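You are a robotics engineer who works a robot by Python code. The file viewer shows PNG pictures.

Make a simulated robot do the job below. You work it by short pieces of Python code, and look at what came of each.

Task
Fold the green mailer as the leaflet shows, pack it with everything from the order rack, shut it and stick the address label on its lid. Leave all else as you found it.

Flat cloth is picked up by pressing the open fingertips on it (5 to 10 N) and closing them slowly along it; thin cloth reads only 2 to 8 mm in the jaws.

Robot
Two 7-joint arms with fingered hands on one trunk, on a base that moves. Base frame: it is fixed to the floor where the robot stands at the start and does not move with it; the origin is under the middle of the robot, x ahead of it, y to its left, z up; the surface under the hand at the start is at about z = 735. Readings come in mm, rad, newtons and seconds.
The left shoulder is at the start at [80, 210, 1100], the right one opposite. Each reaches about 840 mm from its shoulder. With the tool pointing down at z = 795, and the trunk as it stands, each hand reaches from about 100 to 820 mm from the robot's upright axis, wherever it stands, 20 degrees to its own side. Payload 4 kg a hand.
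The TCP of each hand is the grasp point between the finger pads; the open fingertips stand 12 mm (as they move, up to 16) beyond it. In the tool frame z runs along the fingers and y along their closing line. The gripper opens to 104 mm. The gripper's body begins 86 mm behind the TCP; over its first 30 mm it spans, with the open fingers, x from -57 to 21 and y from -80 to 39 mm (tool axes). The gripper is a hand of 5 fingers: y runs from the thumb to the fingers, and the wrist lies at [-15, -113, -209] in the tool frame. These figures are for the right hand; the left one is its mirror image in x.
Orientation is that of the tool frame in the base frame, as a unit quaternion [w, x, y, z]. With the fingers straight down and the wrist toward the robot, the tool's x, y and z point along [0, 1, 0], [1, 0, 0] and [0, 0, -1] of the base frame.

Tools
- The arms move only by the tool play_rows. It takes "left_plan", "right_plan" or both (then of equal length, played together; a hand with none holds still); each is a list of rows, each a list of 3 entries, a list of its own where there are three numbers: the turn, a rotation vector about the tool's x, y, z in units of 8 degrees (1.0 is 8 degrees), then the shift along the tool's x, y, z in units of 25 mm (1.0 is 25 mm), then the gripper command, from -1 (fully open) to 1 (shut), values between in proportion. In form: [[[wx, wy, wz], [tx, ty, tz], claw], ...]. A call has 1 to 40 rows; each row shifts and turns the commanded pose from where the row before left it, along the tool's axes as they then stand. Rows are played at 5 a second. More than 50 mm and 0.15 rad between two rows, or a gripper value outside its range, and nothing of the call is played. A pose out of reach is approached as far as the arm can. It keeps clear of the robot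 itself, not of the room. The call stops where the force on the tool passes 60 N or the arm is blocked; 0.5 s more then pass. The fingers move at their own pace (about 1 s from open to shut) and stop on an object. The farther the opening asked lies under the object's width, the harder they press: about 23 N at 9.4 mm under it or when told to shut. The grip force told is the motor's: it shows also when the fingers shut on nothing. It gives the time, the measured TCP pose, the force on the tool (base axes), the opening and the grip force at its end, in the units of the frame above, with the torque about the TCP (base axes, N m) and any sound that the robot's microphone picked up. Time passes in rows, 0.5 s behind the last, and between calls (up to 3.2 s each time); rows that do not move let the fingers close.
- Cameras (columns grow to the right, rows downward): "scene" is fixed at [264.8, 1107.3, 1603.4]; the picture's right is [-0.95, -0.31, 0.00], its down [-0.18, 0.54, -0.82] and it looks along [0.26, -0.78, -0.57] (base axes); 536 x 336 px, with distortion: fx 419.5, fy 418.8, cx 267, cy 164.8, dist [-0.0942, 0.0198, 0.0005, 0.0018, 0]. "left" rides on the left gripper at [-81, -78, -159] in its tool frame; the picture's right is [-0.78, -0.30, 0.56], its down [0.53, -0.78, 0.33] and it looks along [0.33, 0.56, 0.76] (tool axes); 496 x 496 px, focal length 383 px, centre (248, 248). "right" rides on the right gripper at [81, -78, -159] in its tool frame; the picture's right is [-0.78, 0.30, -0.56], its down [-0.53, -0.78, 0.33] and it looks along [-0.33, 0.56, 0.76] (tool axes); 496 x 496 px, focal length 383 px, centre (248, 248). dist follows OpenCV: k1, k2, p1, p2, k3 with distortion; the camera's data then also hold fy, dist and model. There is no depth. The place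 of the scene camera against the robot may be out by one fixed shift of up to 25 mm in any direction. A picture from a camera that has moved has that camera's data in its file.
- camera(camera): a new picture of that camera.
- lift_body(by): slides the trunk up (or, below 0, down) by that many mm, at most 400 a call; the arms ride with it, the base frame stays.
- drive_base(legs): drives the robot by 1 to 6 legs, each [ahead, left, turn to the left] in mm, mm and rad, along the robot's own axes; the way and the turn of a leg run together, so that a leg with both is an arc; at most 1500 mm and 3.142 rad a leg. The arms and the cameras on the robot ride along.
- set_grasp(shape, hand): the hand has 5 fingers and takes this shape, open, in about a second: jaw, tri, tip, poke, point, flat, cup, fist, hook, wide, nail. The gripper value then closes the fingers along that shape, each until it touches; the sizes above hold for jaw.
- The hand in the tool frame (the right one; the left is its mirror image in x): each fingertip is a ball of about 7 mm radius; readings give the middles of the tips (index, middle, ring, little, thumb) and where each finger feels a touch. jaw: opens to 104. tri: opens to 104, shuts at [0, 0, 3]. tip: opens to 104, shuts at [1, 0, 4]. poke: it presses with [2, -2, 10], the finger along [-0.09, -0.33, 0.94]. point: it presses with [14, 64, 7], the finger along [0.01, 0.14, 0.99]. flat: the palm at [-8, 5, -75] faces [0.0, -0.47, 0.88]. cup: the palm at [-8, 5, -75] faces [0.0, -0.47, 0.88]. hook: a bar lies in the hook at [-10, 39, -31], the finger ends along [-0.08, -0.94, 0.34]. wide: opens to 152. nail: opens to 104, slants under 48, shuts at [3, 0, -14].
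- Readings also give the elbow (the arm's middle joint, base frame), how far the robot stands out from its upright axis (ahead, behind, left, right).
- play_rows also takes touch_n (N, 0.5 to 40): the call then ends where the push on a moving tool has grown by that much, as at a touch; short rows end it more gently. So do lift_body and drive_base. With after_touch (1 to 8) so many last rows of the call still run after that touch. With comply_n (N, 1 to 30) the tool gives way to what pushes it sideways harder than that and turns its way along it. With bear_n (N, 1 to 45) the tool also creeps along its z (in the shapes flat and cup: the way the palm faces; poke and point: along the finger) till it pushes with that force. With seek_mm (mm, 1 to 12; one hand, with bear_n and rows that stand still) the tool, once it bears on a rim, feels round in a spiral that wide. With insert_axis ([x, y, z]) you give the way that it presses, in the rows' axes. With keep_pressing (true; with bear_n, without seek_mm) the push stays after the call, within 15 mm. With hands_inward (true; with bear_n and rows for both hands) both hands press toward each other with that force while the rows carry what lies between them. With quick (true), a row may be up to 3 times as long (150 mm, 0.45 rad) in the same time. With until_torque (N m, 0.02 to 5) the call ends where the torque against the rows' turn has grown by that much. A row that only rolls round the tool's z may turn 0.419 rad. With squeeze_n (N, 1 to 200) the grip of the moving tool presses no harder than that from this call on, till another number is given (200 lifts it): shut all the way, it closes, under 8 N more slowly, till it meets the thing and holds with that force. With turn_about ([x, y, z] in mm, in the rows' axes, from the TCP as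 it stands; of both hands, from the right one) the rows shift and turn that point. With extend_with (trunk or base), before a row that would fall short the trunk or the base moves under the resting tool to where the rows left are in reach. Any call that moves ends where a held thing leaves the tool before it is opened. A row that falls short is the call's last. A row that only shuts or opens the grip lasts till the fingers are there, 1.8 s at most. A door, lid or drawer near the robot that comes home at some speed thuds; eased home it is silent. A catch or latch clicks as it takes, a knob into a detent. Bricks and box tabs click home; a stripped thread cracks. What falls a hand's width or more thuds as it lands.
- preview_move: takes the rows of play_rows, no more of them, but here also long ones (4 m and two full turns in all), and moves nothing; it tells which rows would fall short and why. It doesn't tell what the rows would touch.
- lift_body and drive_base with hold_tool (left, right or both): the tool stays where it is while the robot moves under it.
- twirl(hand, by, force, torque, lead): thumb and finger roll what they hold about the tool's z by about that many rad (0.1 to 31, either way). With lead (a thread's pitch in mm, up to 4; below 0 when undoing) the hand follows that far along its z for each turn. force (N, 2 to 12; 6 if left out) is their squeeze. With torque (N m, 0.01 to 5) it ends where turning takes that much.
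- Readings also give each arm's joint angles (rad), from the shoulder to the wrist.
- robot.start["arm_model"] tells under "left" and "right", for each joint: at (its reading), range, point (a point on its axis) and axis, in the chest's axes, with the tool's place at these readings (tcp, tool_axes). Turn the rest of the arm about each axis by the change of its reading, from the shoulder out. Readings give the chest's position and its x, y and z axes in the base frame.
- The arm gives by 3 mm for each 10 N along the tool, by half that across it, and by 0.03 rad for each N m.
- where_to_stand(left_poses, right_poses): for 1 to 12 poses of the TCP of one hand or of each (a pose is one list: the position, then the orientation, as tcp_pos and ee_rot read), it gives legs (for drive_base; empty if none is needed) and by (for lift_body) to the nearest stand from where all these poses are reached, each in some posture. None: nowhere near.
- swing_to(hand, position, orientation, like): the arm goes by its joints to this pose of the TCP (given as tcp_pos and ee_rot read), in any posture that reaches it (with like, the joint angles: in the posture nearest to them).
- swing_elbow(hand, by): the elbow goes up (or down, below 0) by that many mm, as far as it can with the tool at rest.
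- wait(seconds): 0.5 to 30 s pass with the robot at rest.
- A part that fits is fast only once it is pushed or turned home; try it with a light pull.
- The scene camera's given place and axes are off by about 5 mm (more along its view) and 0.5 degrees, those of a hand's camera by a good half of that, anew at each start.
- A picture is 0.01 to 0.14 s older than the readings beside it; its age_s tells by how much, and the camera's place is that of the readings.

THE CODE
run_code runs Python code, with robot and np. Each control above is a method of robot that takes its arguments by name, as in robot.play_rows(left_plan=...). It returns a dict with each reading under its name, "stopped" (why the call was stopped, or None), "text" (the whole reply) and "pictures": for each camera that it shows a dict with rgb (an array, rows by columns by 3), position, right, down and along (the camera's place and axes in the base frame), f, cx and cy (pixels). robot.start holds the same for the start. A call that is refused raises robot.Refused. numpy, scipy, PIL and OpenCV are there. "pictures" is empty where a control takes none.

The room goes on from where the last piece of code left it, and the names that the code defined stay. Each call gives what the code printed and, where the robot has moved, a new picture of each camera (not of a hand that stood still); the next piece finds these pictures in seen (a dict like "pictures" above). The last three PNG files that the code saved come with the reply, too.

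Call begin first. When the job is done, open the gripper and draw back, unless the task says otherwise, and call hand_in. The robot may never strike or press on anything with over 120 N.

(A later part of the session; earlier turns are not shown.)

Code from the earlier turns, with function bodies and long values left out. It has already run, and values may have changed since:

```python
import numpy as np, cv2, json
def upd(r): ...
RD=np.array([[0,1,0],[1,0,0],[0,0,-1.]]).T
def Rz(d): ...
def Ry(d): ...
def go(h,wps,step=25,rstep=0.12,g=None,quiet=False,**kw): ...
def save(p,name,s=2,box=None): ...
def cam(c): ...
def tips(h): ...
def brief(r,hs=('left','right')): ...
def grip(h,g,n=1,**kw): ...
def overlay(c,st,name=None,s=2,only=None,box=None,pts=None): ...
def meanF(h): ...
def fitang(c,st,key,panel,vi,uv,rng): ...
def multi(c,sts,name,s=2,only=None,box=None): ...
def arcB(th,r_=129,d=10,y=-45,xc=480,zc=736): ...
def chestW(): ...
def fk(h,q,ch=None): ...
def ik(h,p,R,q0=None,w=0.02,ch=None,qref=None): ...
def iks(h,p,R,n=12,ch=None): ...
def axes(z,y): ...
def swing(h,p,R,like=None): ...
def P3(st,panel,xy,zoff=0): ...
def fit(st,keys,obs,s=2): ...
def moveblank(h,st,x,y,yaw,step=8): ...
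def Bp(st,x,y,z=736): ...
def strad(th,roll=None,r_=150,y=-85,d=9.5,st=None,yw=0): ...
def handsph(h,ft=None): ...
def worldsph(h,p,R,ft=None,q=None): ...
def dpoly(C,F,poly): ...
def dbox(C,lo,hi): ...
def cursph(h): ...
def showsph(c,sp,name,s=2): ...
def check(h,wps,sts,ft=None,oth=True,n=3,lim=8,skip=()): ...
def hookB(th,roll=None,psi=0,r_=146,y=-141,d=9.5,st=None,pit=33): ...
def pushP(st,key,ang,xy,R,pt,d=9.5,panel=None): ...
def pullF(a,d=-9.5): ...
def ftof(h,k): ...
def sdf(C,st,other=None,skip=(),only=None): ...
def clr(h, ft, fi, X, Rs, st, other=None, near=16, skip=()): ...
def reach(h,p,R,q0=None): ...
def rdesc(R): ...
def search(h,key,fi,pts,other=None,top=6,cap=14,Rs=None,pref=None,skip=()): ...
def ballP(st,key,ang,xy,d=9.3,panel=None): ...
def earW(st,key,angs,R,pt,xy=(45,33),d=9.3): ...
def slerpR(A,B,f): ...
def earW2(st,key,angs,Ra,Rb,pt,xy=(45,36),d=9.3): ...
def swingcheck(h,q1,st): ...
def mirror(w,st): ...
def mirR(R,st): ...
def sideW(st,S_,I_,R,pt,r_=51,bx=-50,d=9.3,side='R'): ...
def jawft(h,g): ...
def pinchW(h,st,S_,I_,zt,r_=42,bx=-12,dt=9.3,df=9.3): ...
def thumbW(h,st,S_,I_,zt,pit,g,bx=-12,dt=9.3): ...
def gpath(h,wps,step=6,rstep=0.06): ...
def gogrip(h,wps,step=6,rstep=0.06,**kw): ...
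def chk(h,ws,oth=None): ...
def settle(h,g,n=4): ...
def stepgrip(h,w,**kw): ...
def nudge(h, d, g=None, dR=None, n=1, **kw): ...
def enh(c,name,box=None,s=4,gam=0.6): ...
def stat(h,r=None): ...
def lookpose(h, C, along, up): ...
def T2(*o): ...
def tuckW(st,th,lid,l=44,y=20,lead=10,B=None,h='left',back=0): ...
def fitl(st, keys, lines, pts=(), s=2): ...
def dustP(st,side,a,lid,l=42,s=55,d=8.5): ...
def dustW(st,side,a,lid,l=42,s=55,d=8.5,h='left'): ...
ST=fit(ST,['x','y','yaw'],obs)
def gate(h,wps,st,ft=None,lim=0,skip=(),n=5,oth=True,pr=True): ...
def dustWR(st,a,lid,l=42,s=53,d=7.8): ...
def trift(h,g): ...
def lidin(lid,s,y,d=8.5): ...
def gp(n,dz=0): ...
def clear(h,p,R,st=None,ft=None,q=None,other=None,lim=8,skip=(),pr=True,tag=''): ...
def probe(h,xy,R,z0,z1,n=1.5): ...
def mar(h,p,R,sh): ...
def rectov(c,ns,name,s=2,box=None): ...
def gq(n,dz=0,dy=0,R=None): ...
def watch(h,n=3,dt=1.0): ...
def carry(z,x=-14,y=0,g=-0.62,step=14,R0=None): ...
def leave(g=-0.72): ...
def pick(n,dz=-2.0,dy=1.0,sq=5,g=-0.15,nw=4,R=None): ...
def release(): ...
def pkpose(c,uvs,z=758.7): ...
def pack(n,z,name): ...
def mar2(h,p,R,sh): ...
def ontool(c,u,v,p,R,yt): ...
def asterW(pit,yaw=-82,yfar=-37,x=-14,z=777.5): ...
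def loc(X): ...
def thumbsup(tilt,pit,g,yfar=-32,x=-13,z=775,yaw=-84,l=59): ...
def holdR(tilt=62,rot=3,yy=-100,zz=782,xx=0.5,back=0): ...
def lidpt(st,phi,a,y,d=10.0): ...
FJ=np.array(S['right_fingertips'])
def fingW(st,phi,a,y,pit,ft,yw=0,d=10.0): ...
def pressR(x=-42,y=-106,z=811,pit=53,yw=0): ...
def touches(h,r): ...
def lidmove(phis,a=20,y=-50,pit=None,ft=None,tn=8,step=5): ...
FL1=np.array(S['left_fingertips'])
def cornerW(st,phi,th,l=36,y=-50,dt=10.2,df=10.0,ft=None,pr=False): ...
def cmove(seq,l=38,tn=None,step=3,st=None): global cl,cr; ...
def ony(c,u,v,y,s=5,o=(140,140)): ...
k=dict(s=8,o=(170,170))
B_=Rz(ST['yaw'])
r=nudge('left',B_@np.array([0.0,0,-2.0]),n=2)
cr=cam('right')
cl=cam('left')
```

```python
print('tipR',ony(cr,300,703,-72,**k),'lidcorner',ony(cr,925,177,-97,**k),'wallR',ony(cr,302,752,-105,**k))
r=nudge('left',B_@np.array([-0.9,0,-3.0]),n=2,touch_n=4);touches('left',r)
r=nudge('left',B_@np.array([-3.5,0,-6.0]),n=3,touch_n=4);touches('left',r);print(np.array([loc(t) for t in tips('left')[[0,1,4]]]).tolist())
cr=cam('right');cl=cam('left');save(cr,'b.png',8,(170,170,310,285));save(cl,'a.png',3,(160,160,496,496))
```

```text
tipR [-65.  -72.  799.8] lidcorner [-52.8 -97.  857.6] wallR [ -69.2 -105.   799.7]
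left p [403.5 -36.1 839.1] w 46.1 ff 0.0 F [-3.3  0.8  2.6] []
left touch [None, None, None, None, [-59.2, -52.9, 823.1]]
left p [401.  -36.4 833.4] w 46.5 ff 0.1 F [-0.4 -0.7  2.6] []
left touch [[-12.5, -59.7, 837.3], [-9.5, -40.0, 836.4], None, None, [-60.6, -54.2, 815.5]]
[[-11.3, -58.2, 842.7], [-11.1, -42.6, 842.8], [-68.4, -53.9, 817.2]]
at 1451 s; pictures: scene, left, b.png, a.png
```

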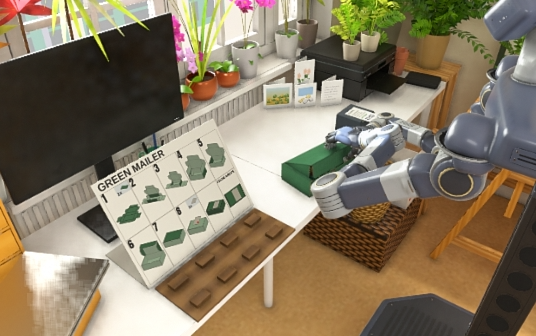

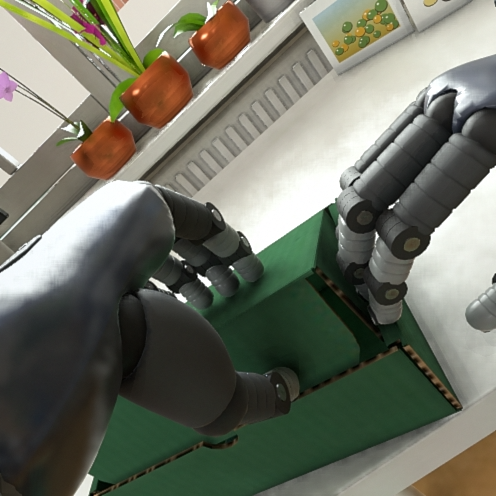

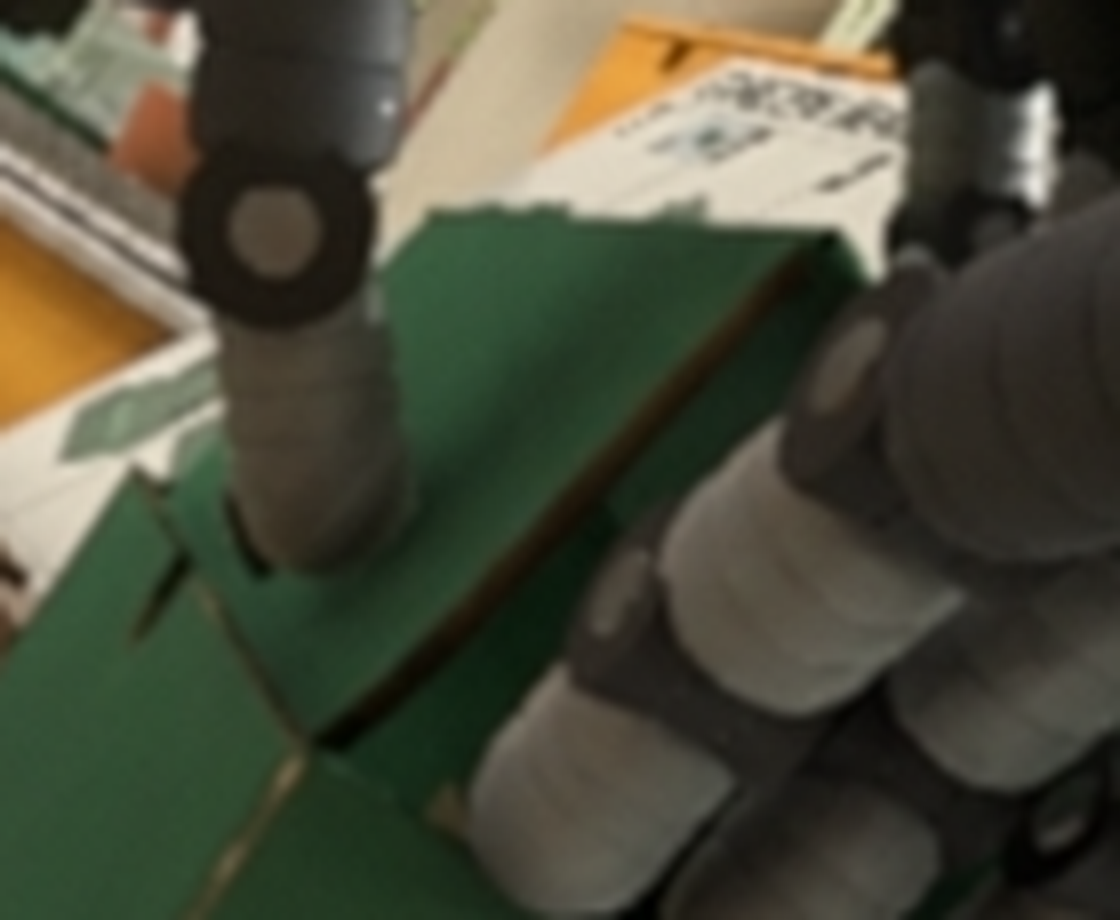

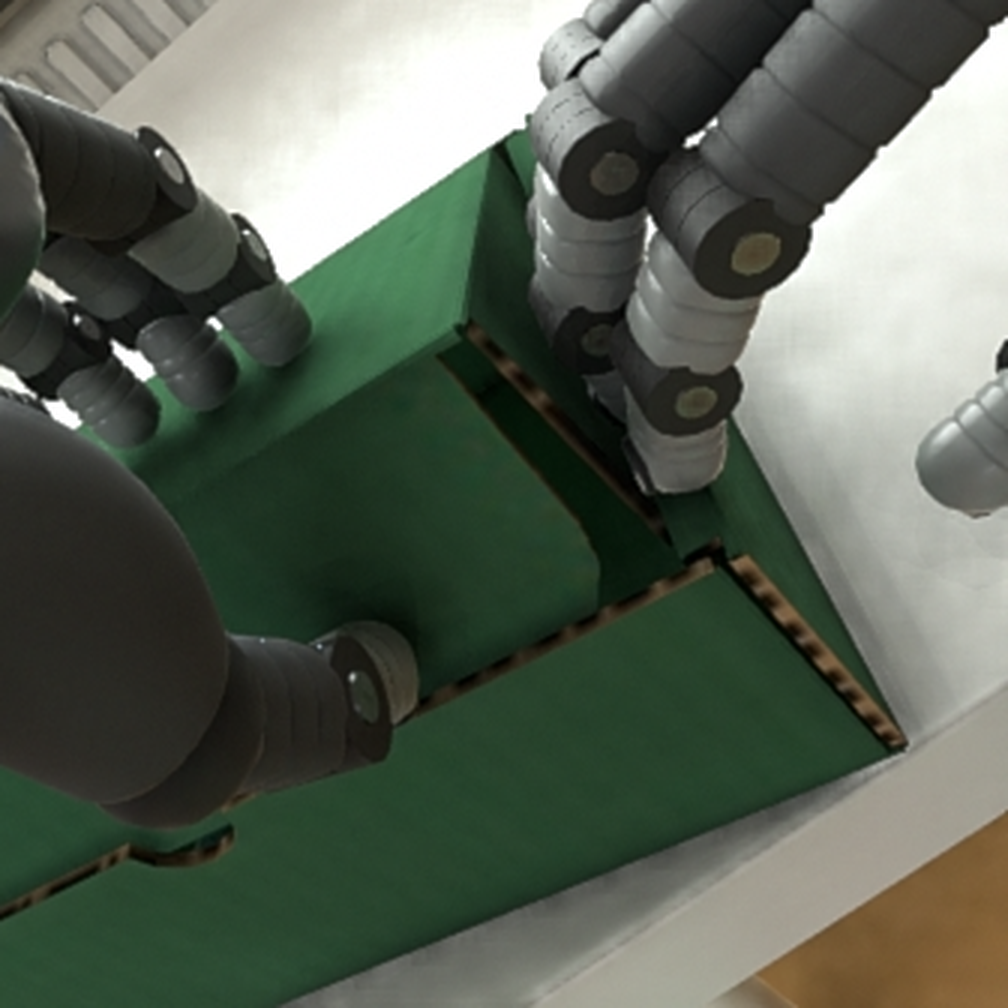

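```python
SB=dict(ST,B=90.5)
w=[fingW(SB,ph,a,-50,pit,FL1)[0] for ph,a,pit in [(21.5,41,17),(20,40,8),(17,38,3),(14,36,0)]]
r=go('left',w,step=3,rstep=0.05,touch_n=6,quiet=True);s=r['stopped'];r=grip('left',0.1,3);stat('left',r);stat('right');touches('left',r);print(s)
print(np.array([loc(t) for t in tips('left')[[0,1,4]]]).tolist())
cr=cam('right');cl=cam('left');cs=cam('scene');save(cr,'b.png',6,(150,150,330,300));save(cl,'a.png',2);save(cs,'c.png',8,(265,105,375,205))
```

```text
left p [388.8 -33.5 837.7] w 46.9 ff 0.1 F [ 0.5 -0.4  1.5] []
right p [ 383.2 -108.7  787.8] w 41.4 ff 0.0 F [-0.   2.4 18.9] []
left touch [None, [-24.5, -44.1, 826.2], None, None, None]
None
[[-22.8, -59.0, 833.3], [-23.8, -41.9, 833.6], [-85.1, -53.8, 834.5]]
at 1455 s; pictures: scene, left, b.png, a.png, c.png
```

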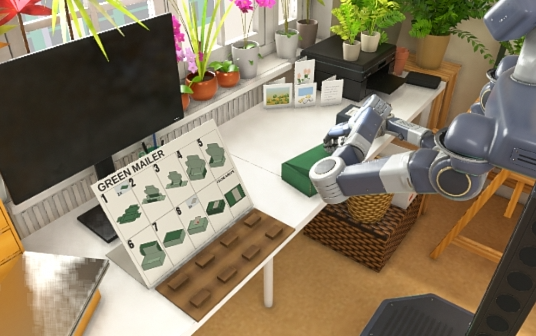

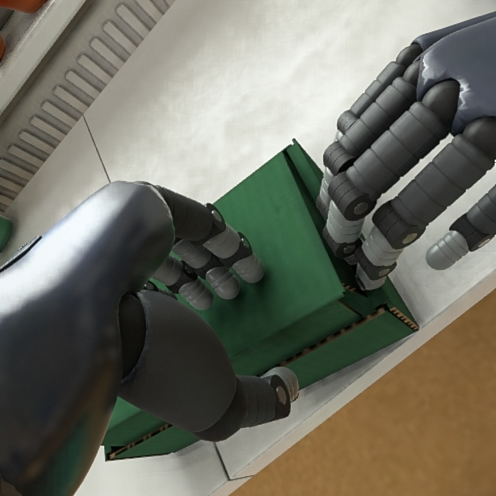

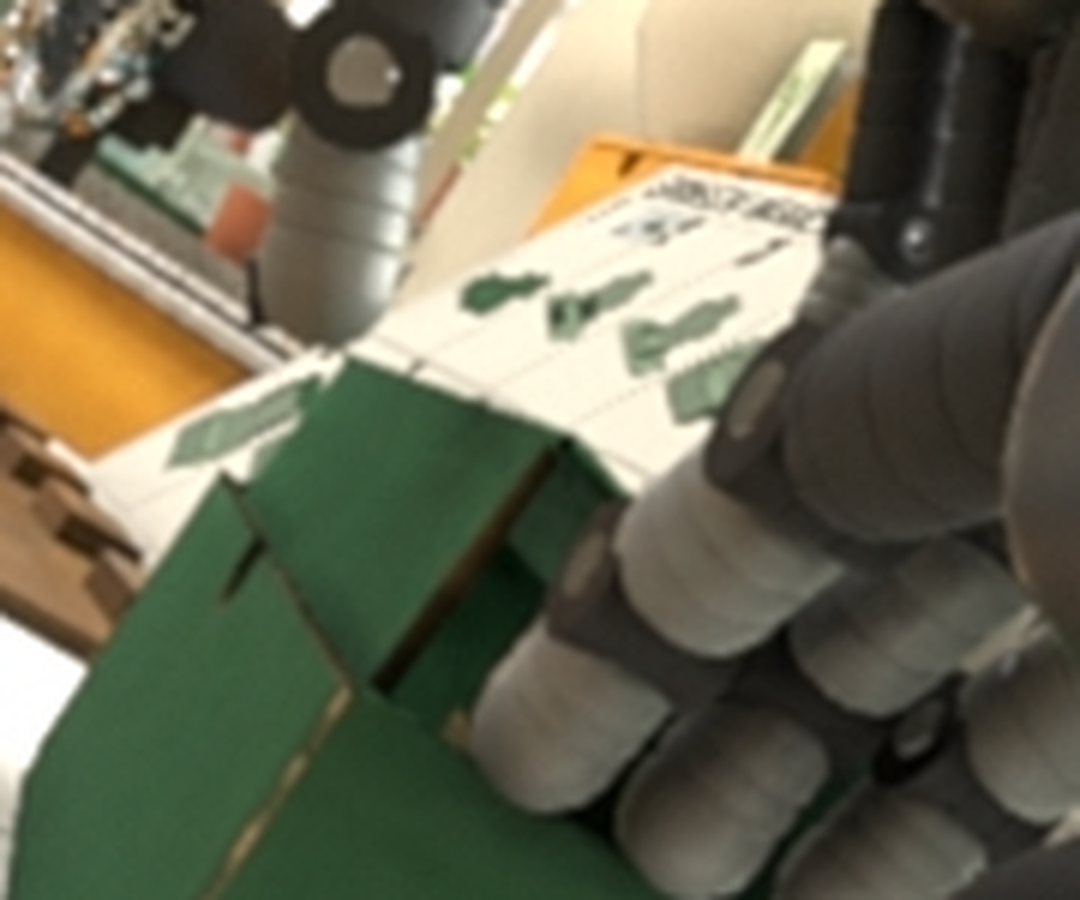

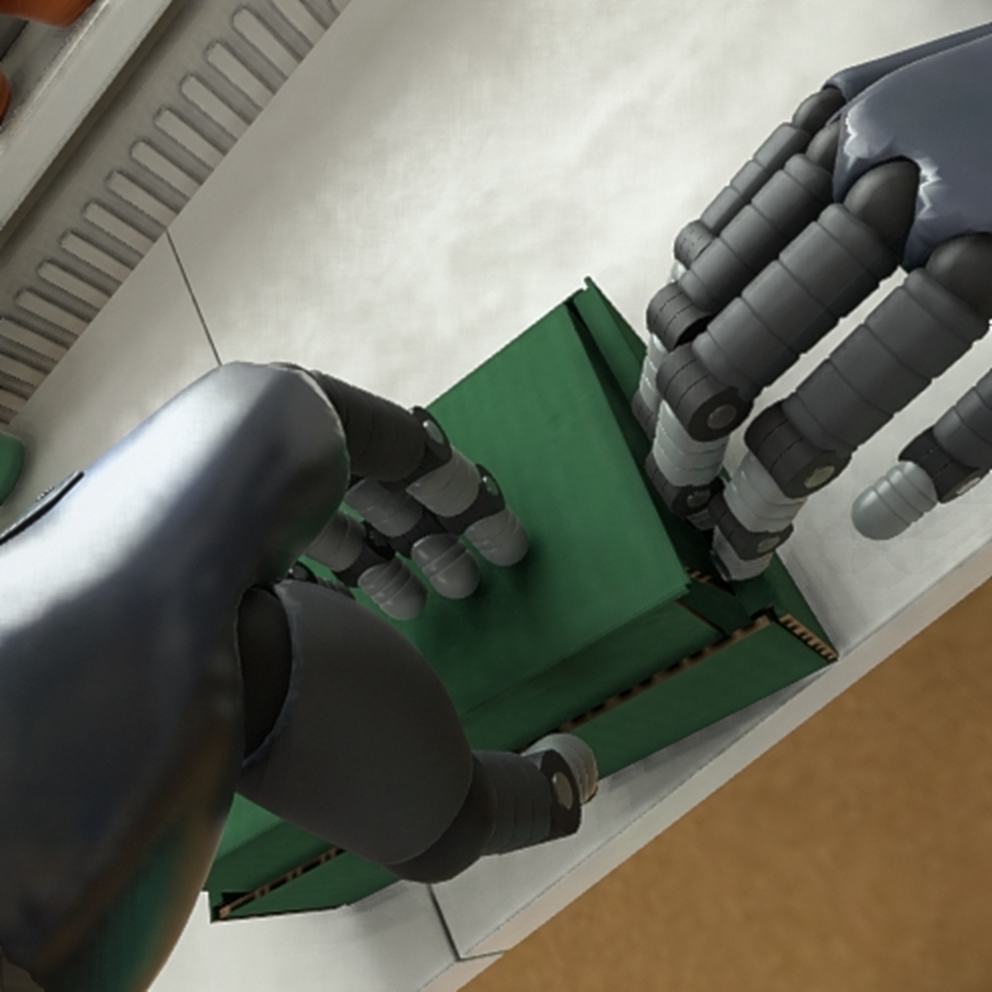

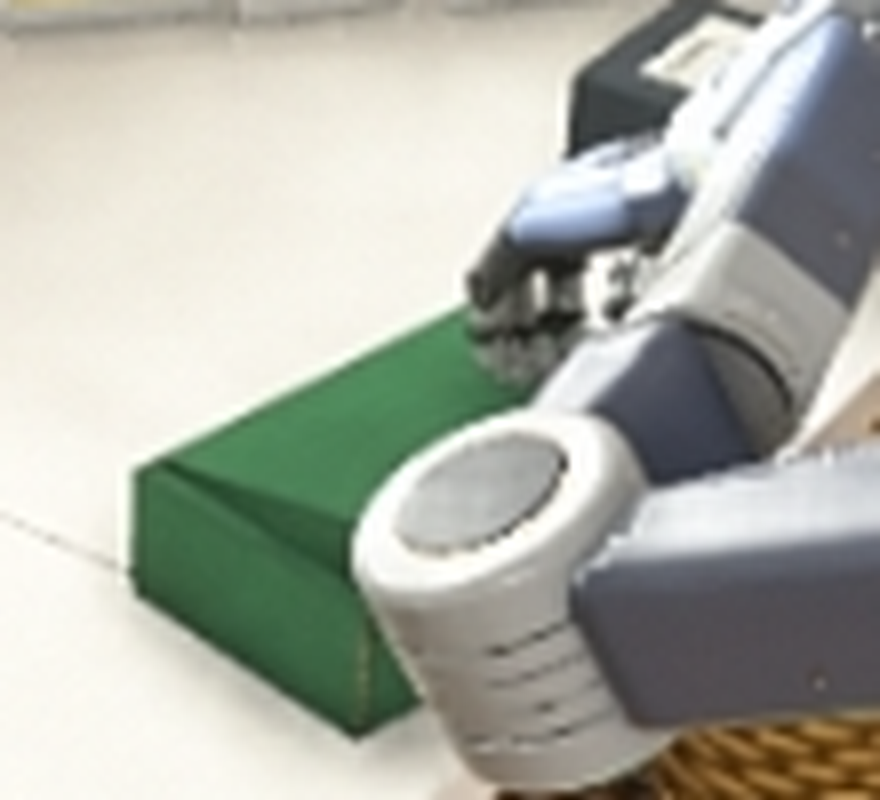

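```python
r=nudge('right',[0,0,14],n=6);r=nudge('right',B_@np.array([0,-8,10.]),n=3);r=nudge('right',B_@np.array([-15,-45,25.]),n=5)
w=[fingW(SB,ph,a,-50,pit,FL1)[0] for ph,a,pit in [(9,35,-2),(4,34,-4),(0,33,-6)]]
r=go('left',w,step=2.5,rstep=0.05,touch_n=7,quiet=True);s=r['stopped'];stat('left',r);r=grip('left',0.1,3);stat('left',r);touches('left',r);print(s)
print(np.array([loc(t) for t in tips('left')[[0,1,4]]]).tolist())
cr=cam('right');cl=cam('left');cs=cam('scene');save(cr,'b.png',2);save(cl,'a.png',2);save(cs,'c.png',8,(265,105,375,205))
```

```text
right p [ 384.  -107.6  794.7] w 38.6 ff 0.0 F [0.3 1.3 4.7] []
right p [ 382.6 -115.6  803.6] w 40.2 ff 0.0 F [0.3 0.1 0.8] []
right p [ 359.5 -156.5  827.4] w 40.9 ff 0.1 F [-0.9 -0.3 -0.5] []
left p [381.7 -31.9 818.7] w 47.7 ff 0.0 F [ 0.  -0.3  0.8] []
left p [383.  -29.2 818.3] w 48.0 ff 0.0 F [-0.2  0.3 -0.3] []
left touch None
None
[[-30.0, -56.3, 812.2], [-29.0, -39.3, 810.7], [-91.8, -50.9, 818.7]]
at 1463 s; pictures: scene, right, left, b.png, a.png, c.png
```

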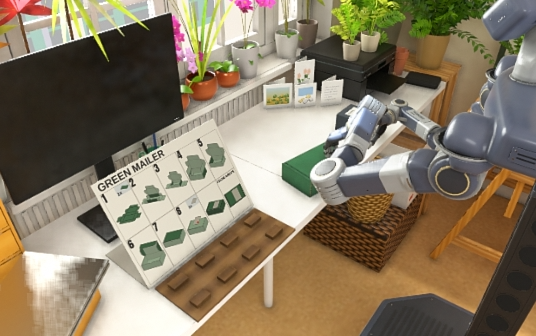

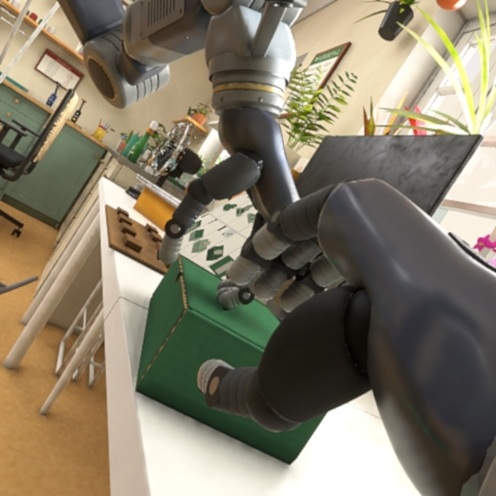

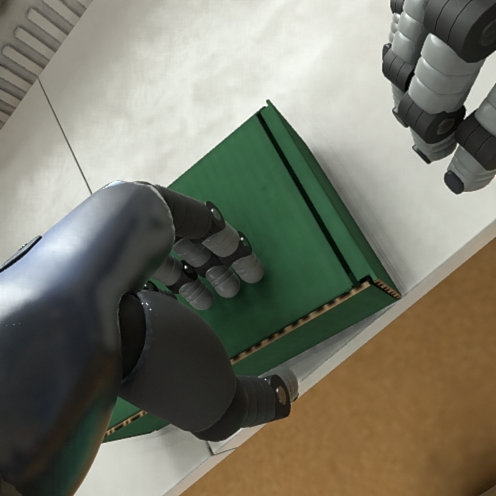

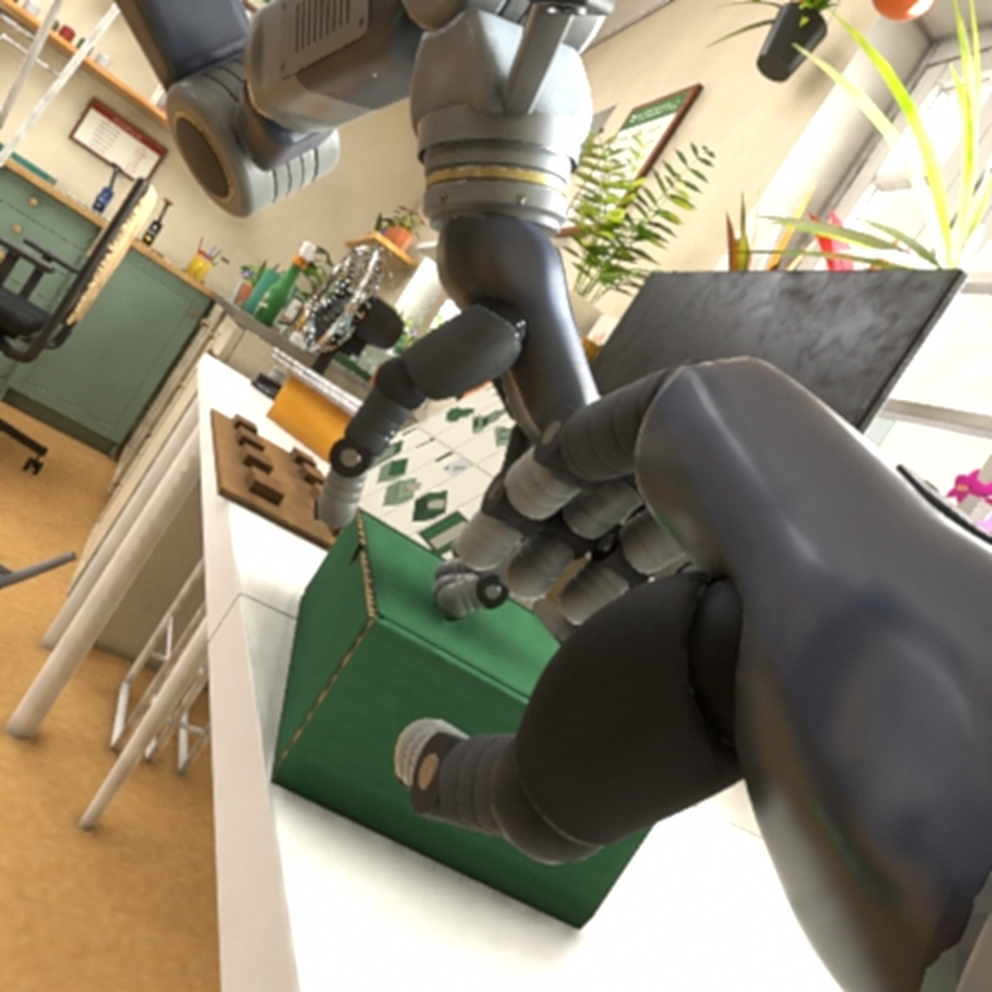

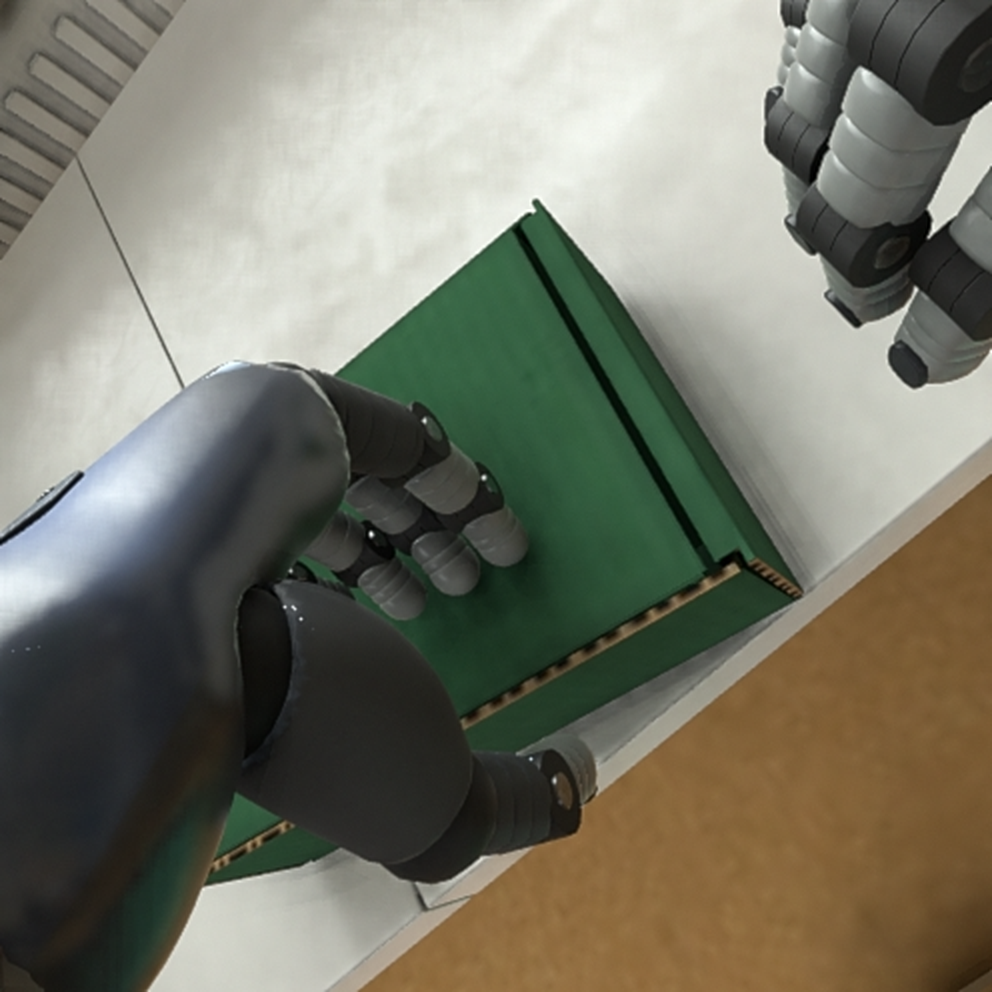

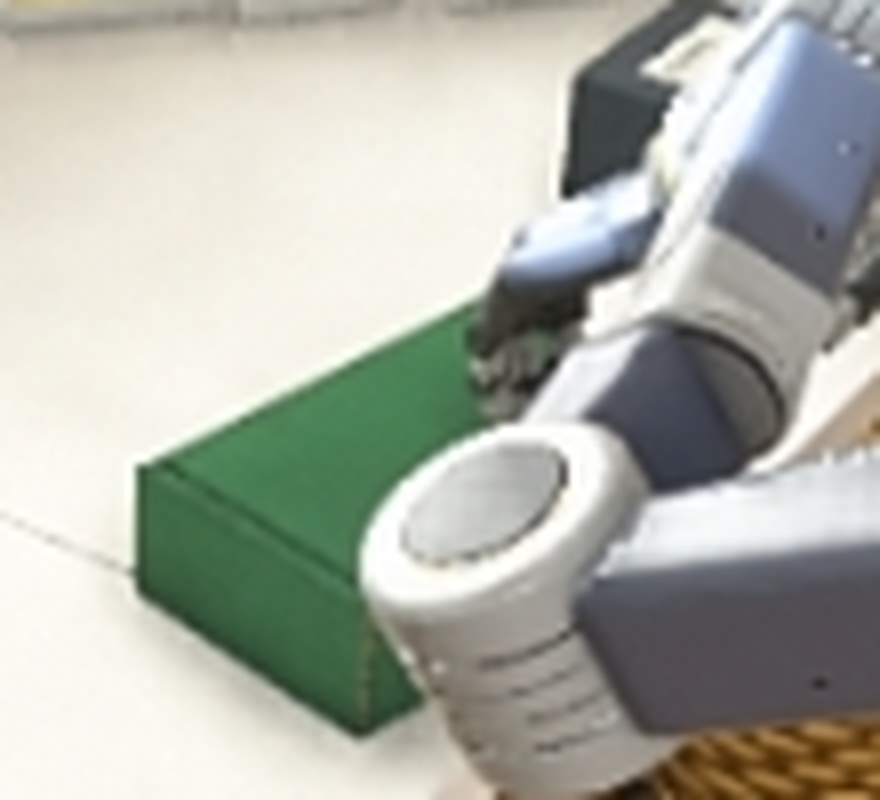

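```python
r=nudge('left',[0,0,-2.5],n=2,touch_n=4);r=grip('left',0.1,3);stat('left',r);touches('left',r)
r=nudge('left',[0,0,20],n=5)
w=[(Bp(ST,-60,20,880),Rz(-25)@Ry(-15)@RD)]
r=go('left',w,step=15,quiet=True);stat('left',r)
r=upd(robot.wait(seconds=5))
ST.update(B=90,lid=90,tuck=88,DL=89,DR=89)
cr=cam('right');cl=cam('left');cs=cam('scene');save(cr,'b.png',5,(120,230,320,440));overlay(cl,ST,s=2,only=['lid','F','bL','bR']).save('a.png');save(cs,'c.png',8,(265,105,375,205))
```

```text
left p [382.4 -30.1 816.2] w 47.6 ff 0.0 F [ 0.3 -0.1  3. ] []
left p [382.1 -30.5 816.5] w 47.4 ff 0.1 F [-0.1  0.6  1.6] []
left touch [[-31.4, -61.5, 801.2], None, None, None, None]
left p [381.7 -30.2 836.7] w 47.8 ff 0.2 F [ 0.2  0.6 -0.5] []
left p [396.7  39.3 879. ] w 47.8 ff 0.0 F [ 1.1  0.3 -0.1] []
at 1473 s; pictures: scene, left, b.png, a.png, c.png
```

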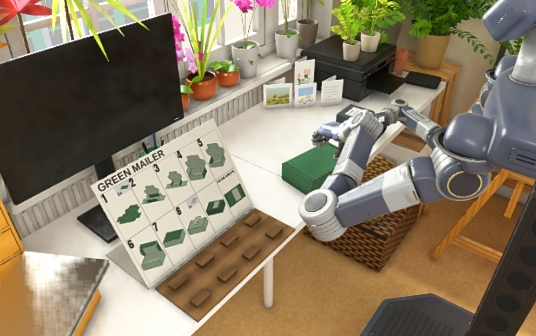

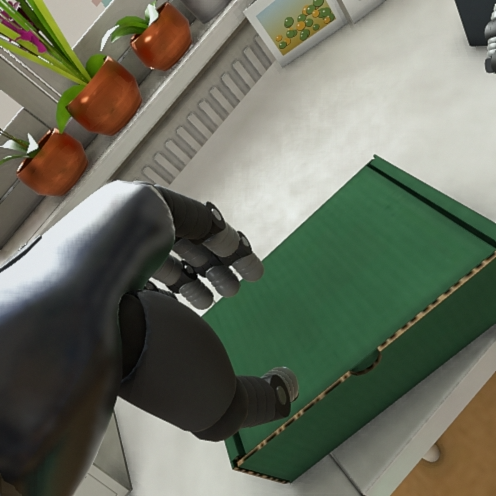

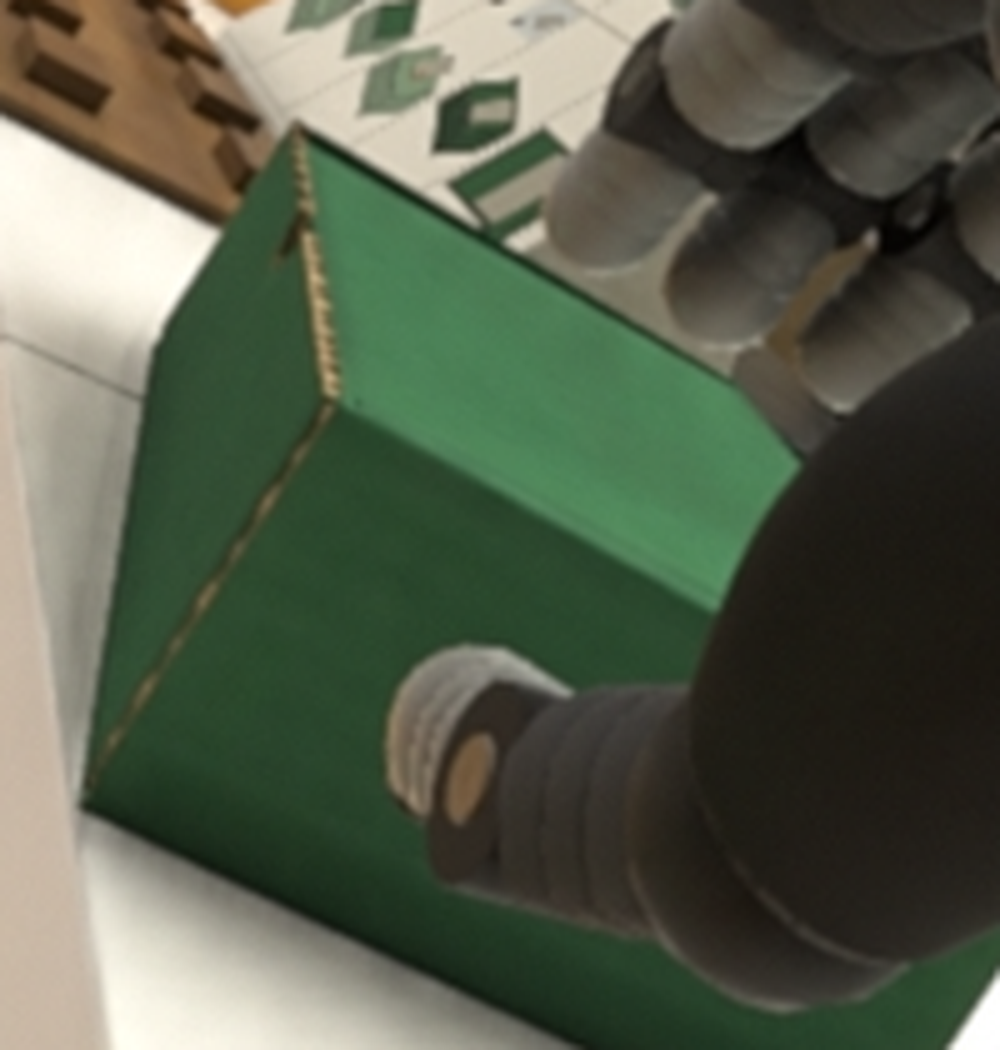

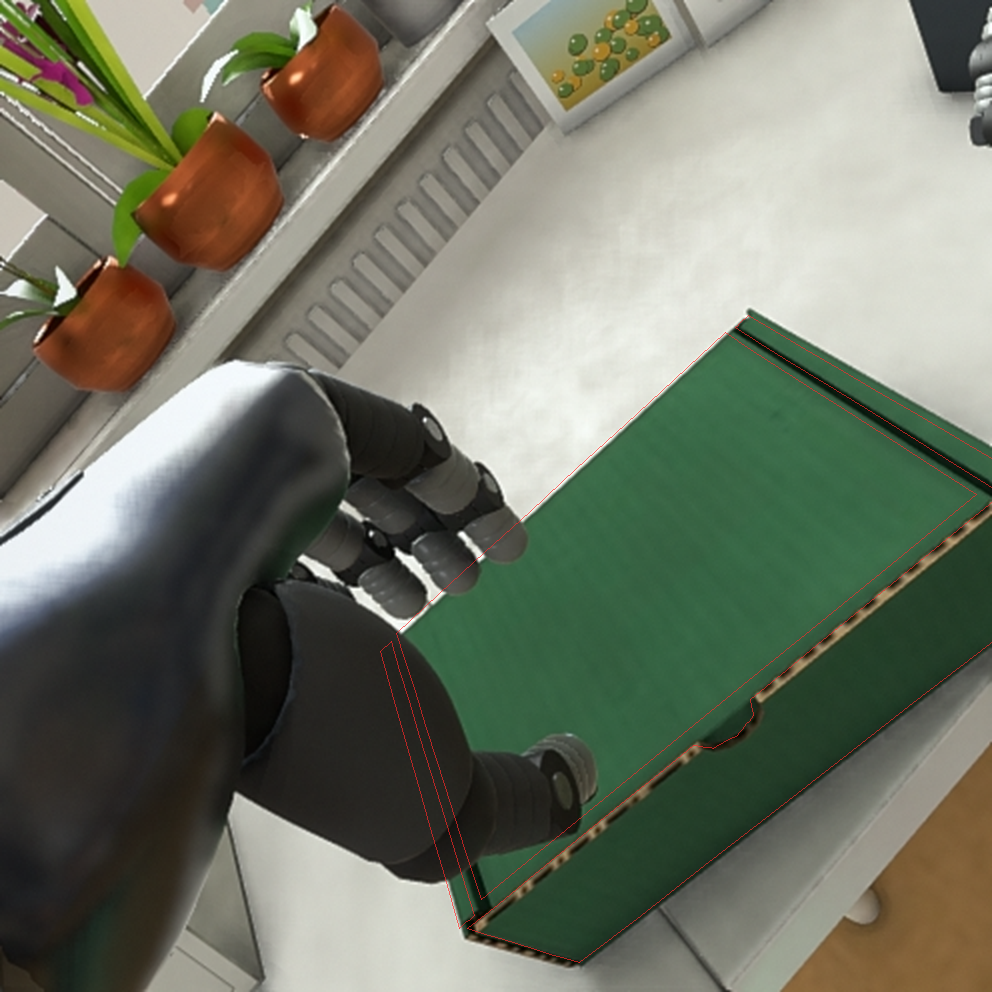

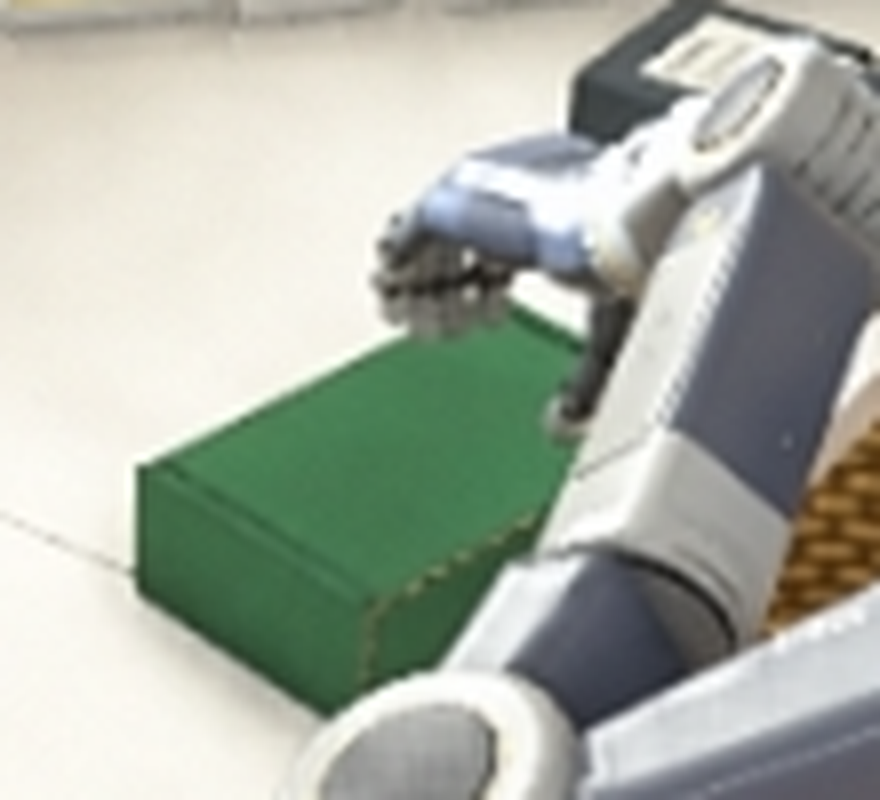

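```python
r=go('left',[(Bp(ST,-70,130,900),Rz(-45)@Ry(-20)@RD)],step=20,quiet=True)
p_,R_=lookpose('right',[290,-400,990],np.array([470,-362,800])-[290,-400,990],[1,0.5,0.3]);print(np.round(p_),rdesc(R_))
w=[([350,-200,890],Rz(50)@Ry(-40)@RD),([385,-300,890],Rz(5)@Ry(-15)@RD)]
check('right',w,ST,ft=FJ,lim=15)
if gate('right',w,ST,ft=FJ,lim=5):
    r=go('right',w,step=20,quiet=True);brief(r,('right',))
d1=cam('right');save(d1,'a.png',2);cl=cam('left');save(cl,'b.png',2)
```

```text
[ 397. -385.  828.] z=[0.09, 0.47, -0.88] y=[0.98, 0.13, 0.18]
0 [ 350. -200.  890.] err 0 mar 0.44 clear
1 [ 385. -300.  890.] err 0 mar 0.53 clear
gate ok {}
t=1477.9 stopped=None
 right: p=[ 385.  -300.3  891.3] z=[0.26, 0.02, -0.97] y=[0.96, 0.08, 0.26] F=[-0.7 -1.1 -1.6] w=40.9 ff=0.0 elbow=[  54.4 -237.2  832.5] j=[0.79, 0.45, -0.2, 1.95, 0.59, -1.58, -0.4]
at 1478 s; pictures: scene, right, left, a.png, b.png
```

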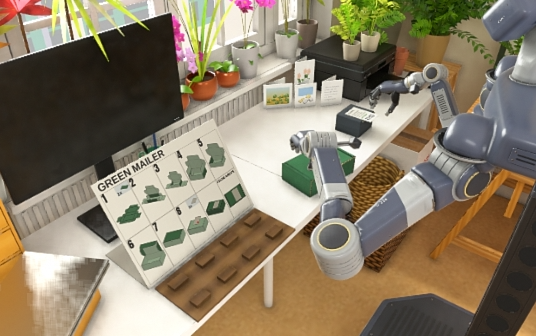

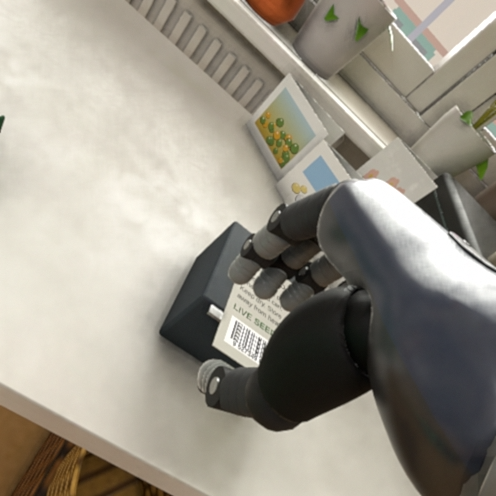

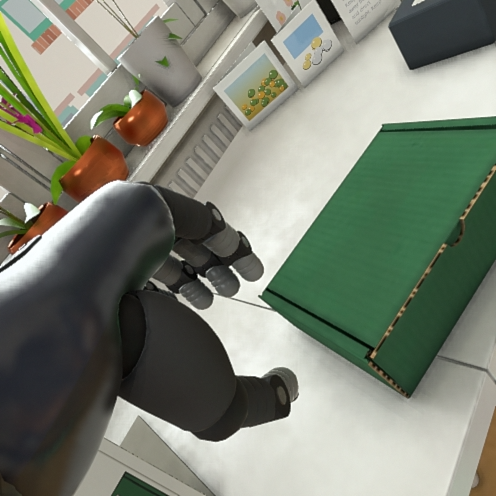

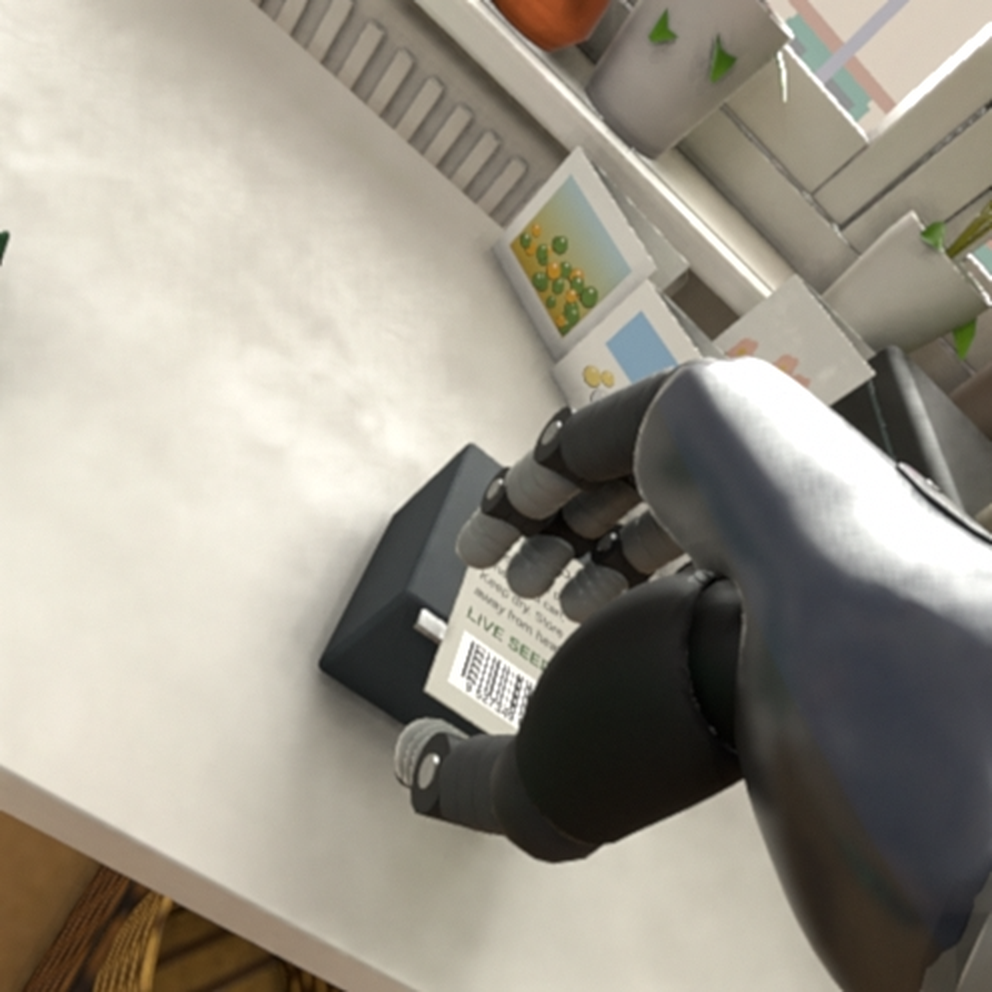

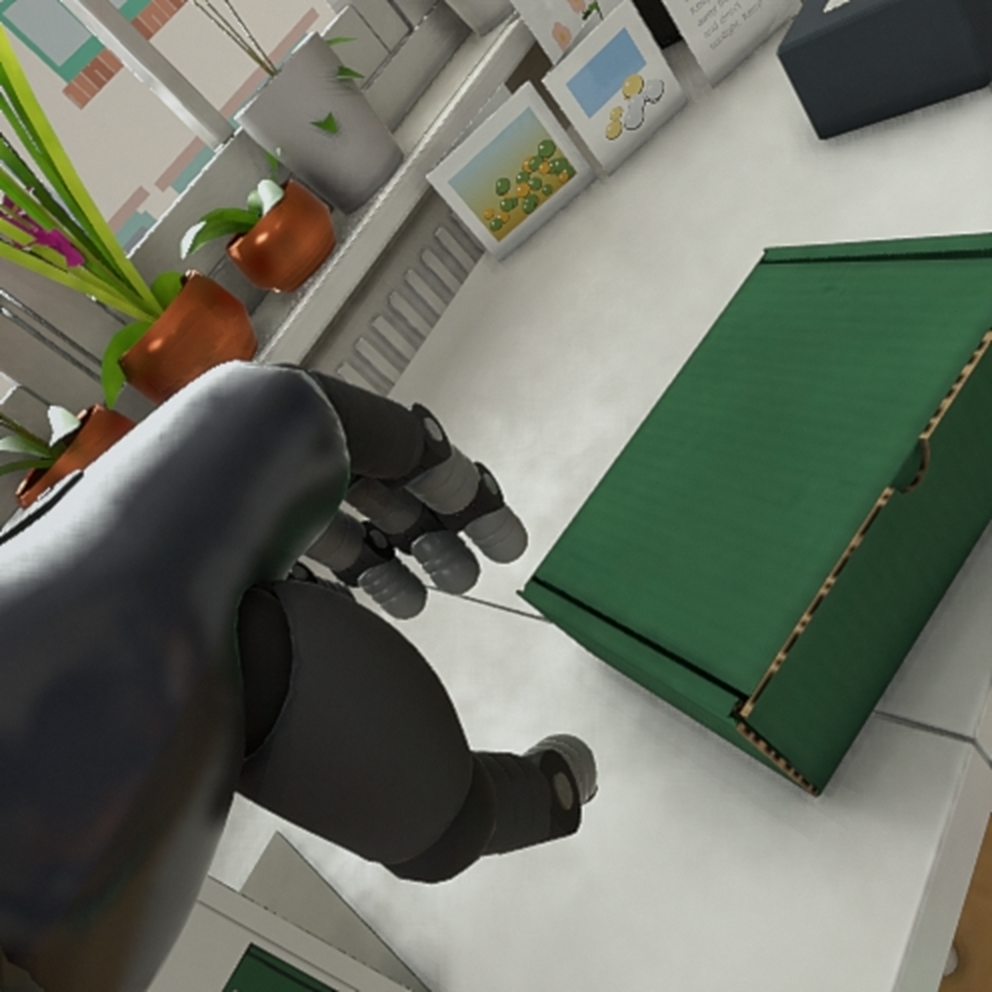

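```python
w=[([390,-440,880],Rz(-5)@Ry(-5)@RD)]
if gate('right',w,ST,ft=FJ,lim=5):
    r=go('right',w,step=20,quiet=True);brief(r,('right',))
d2=cam('right');save(d2,'a.png',2)
w=[([350,-400,830],Rz(-5)@Ry(-35)@RD)]
if gate('right',w,ST,ft=FJ,lim=5):
    r=go('right',w,step=20,quiet=True);brief(r,('right',))
d3=cam('right');save(d3,'b.png',2)
```

```text
gate ok {}
t=1480.0 stopped=None
 right: p=[ 391.2 -438.3  879.7] z=[0.09, -0.0, -1.0] y=[0.99, -0.09, 0.09] F=[-0.1 -0.   0.5] w=40.9 ff=0.1 elbow=[  89.  -301.3  871.8] j=[0.9, 0.73, -0.13, 1.54, 0.53, -1.63, -0.48]
gate ok {}
t=1481.3 stopped=None
 right: p=[ 348.7 -401.5  830. ] z=[0.57, -0.06, -0.82] y=[0.82, -0.07, 0.57] F=[-0.7  0.8 -0.4] w=40.9 ff=0.1 elbow=[ -11.8 -171.   809. ] j=[0.99, 0.12, 0.02, 1.82, 0.99, -1.13, -0.97]
at 1481 s; pictures: scene, right, a.png, b.png
```

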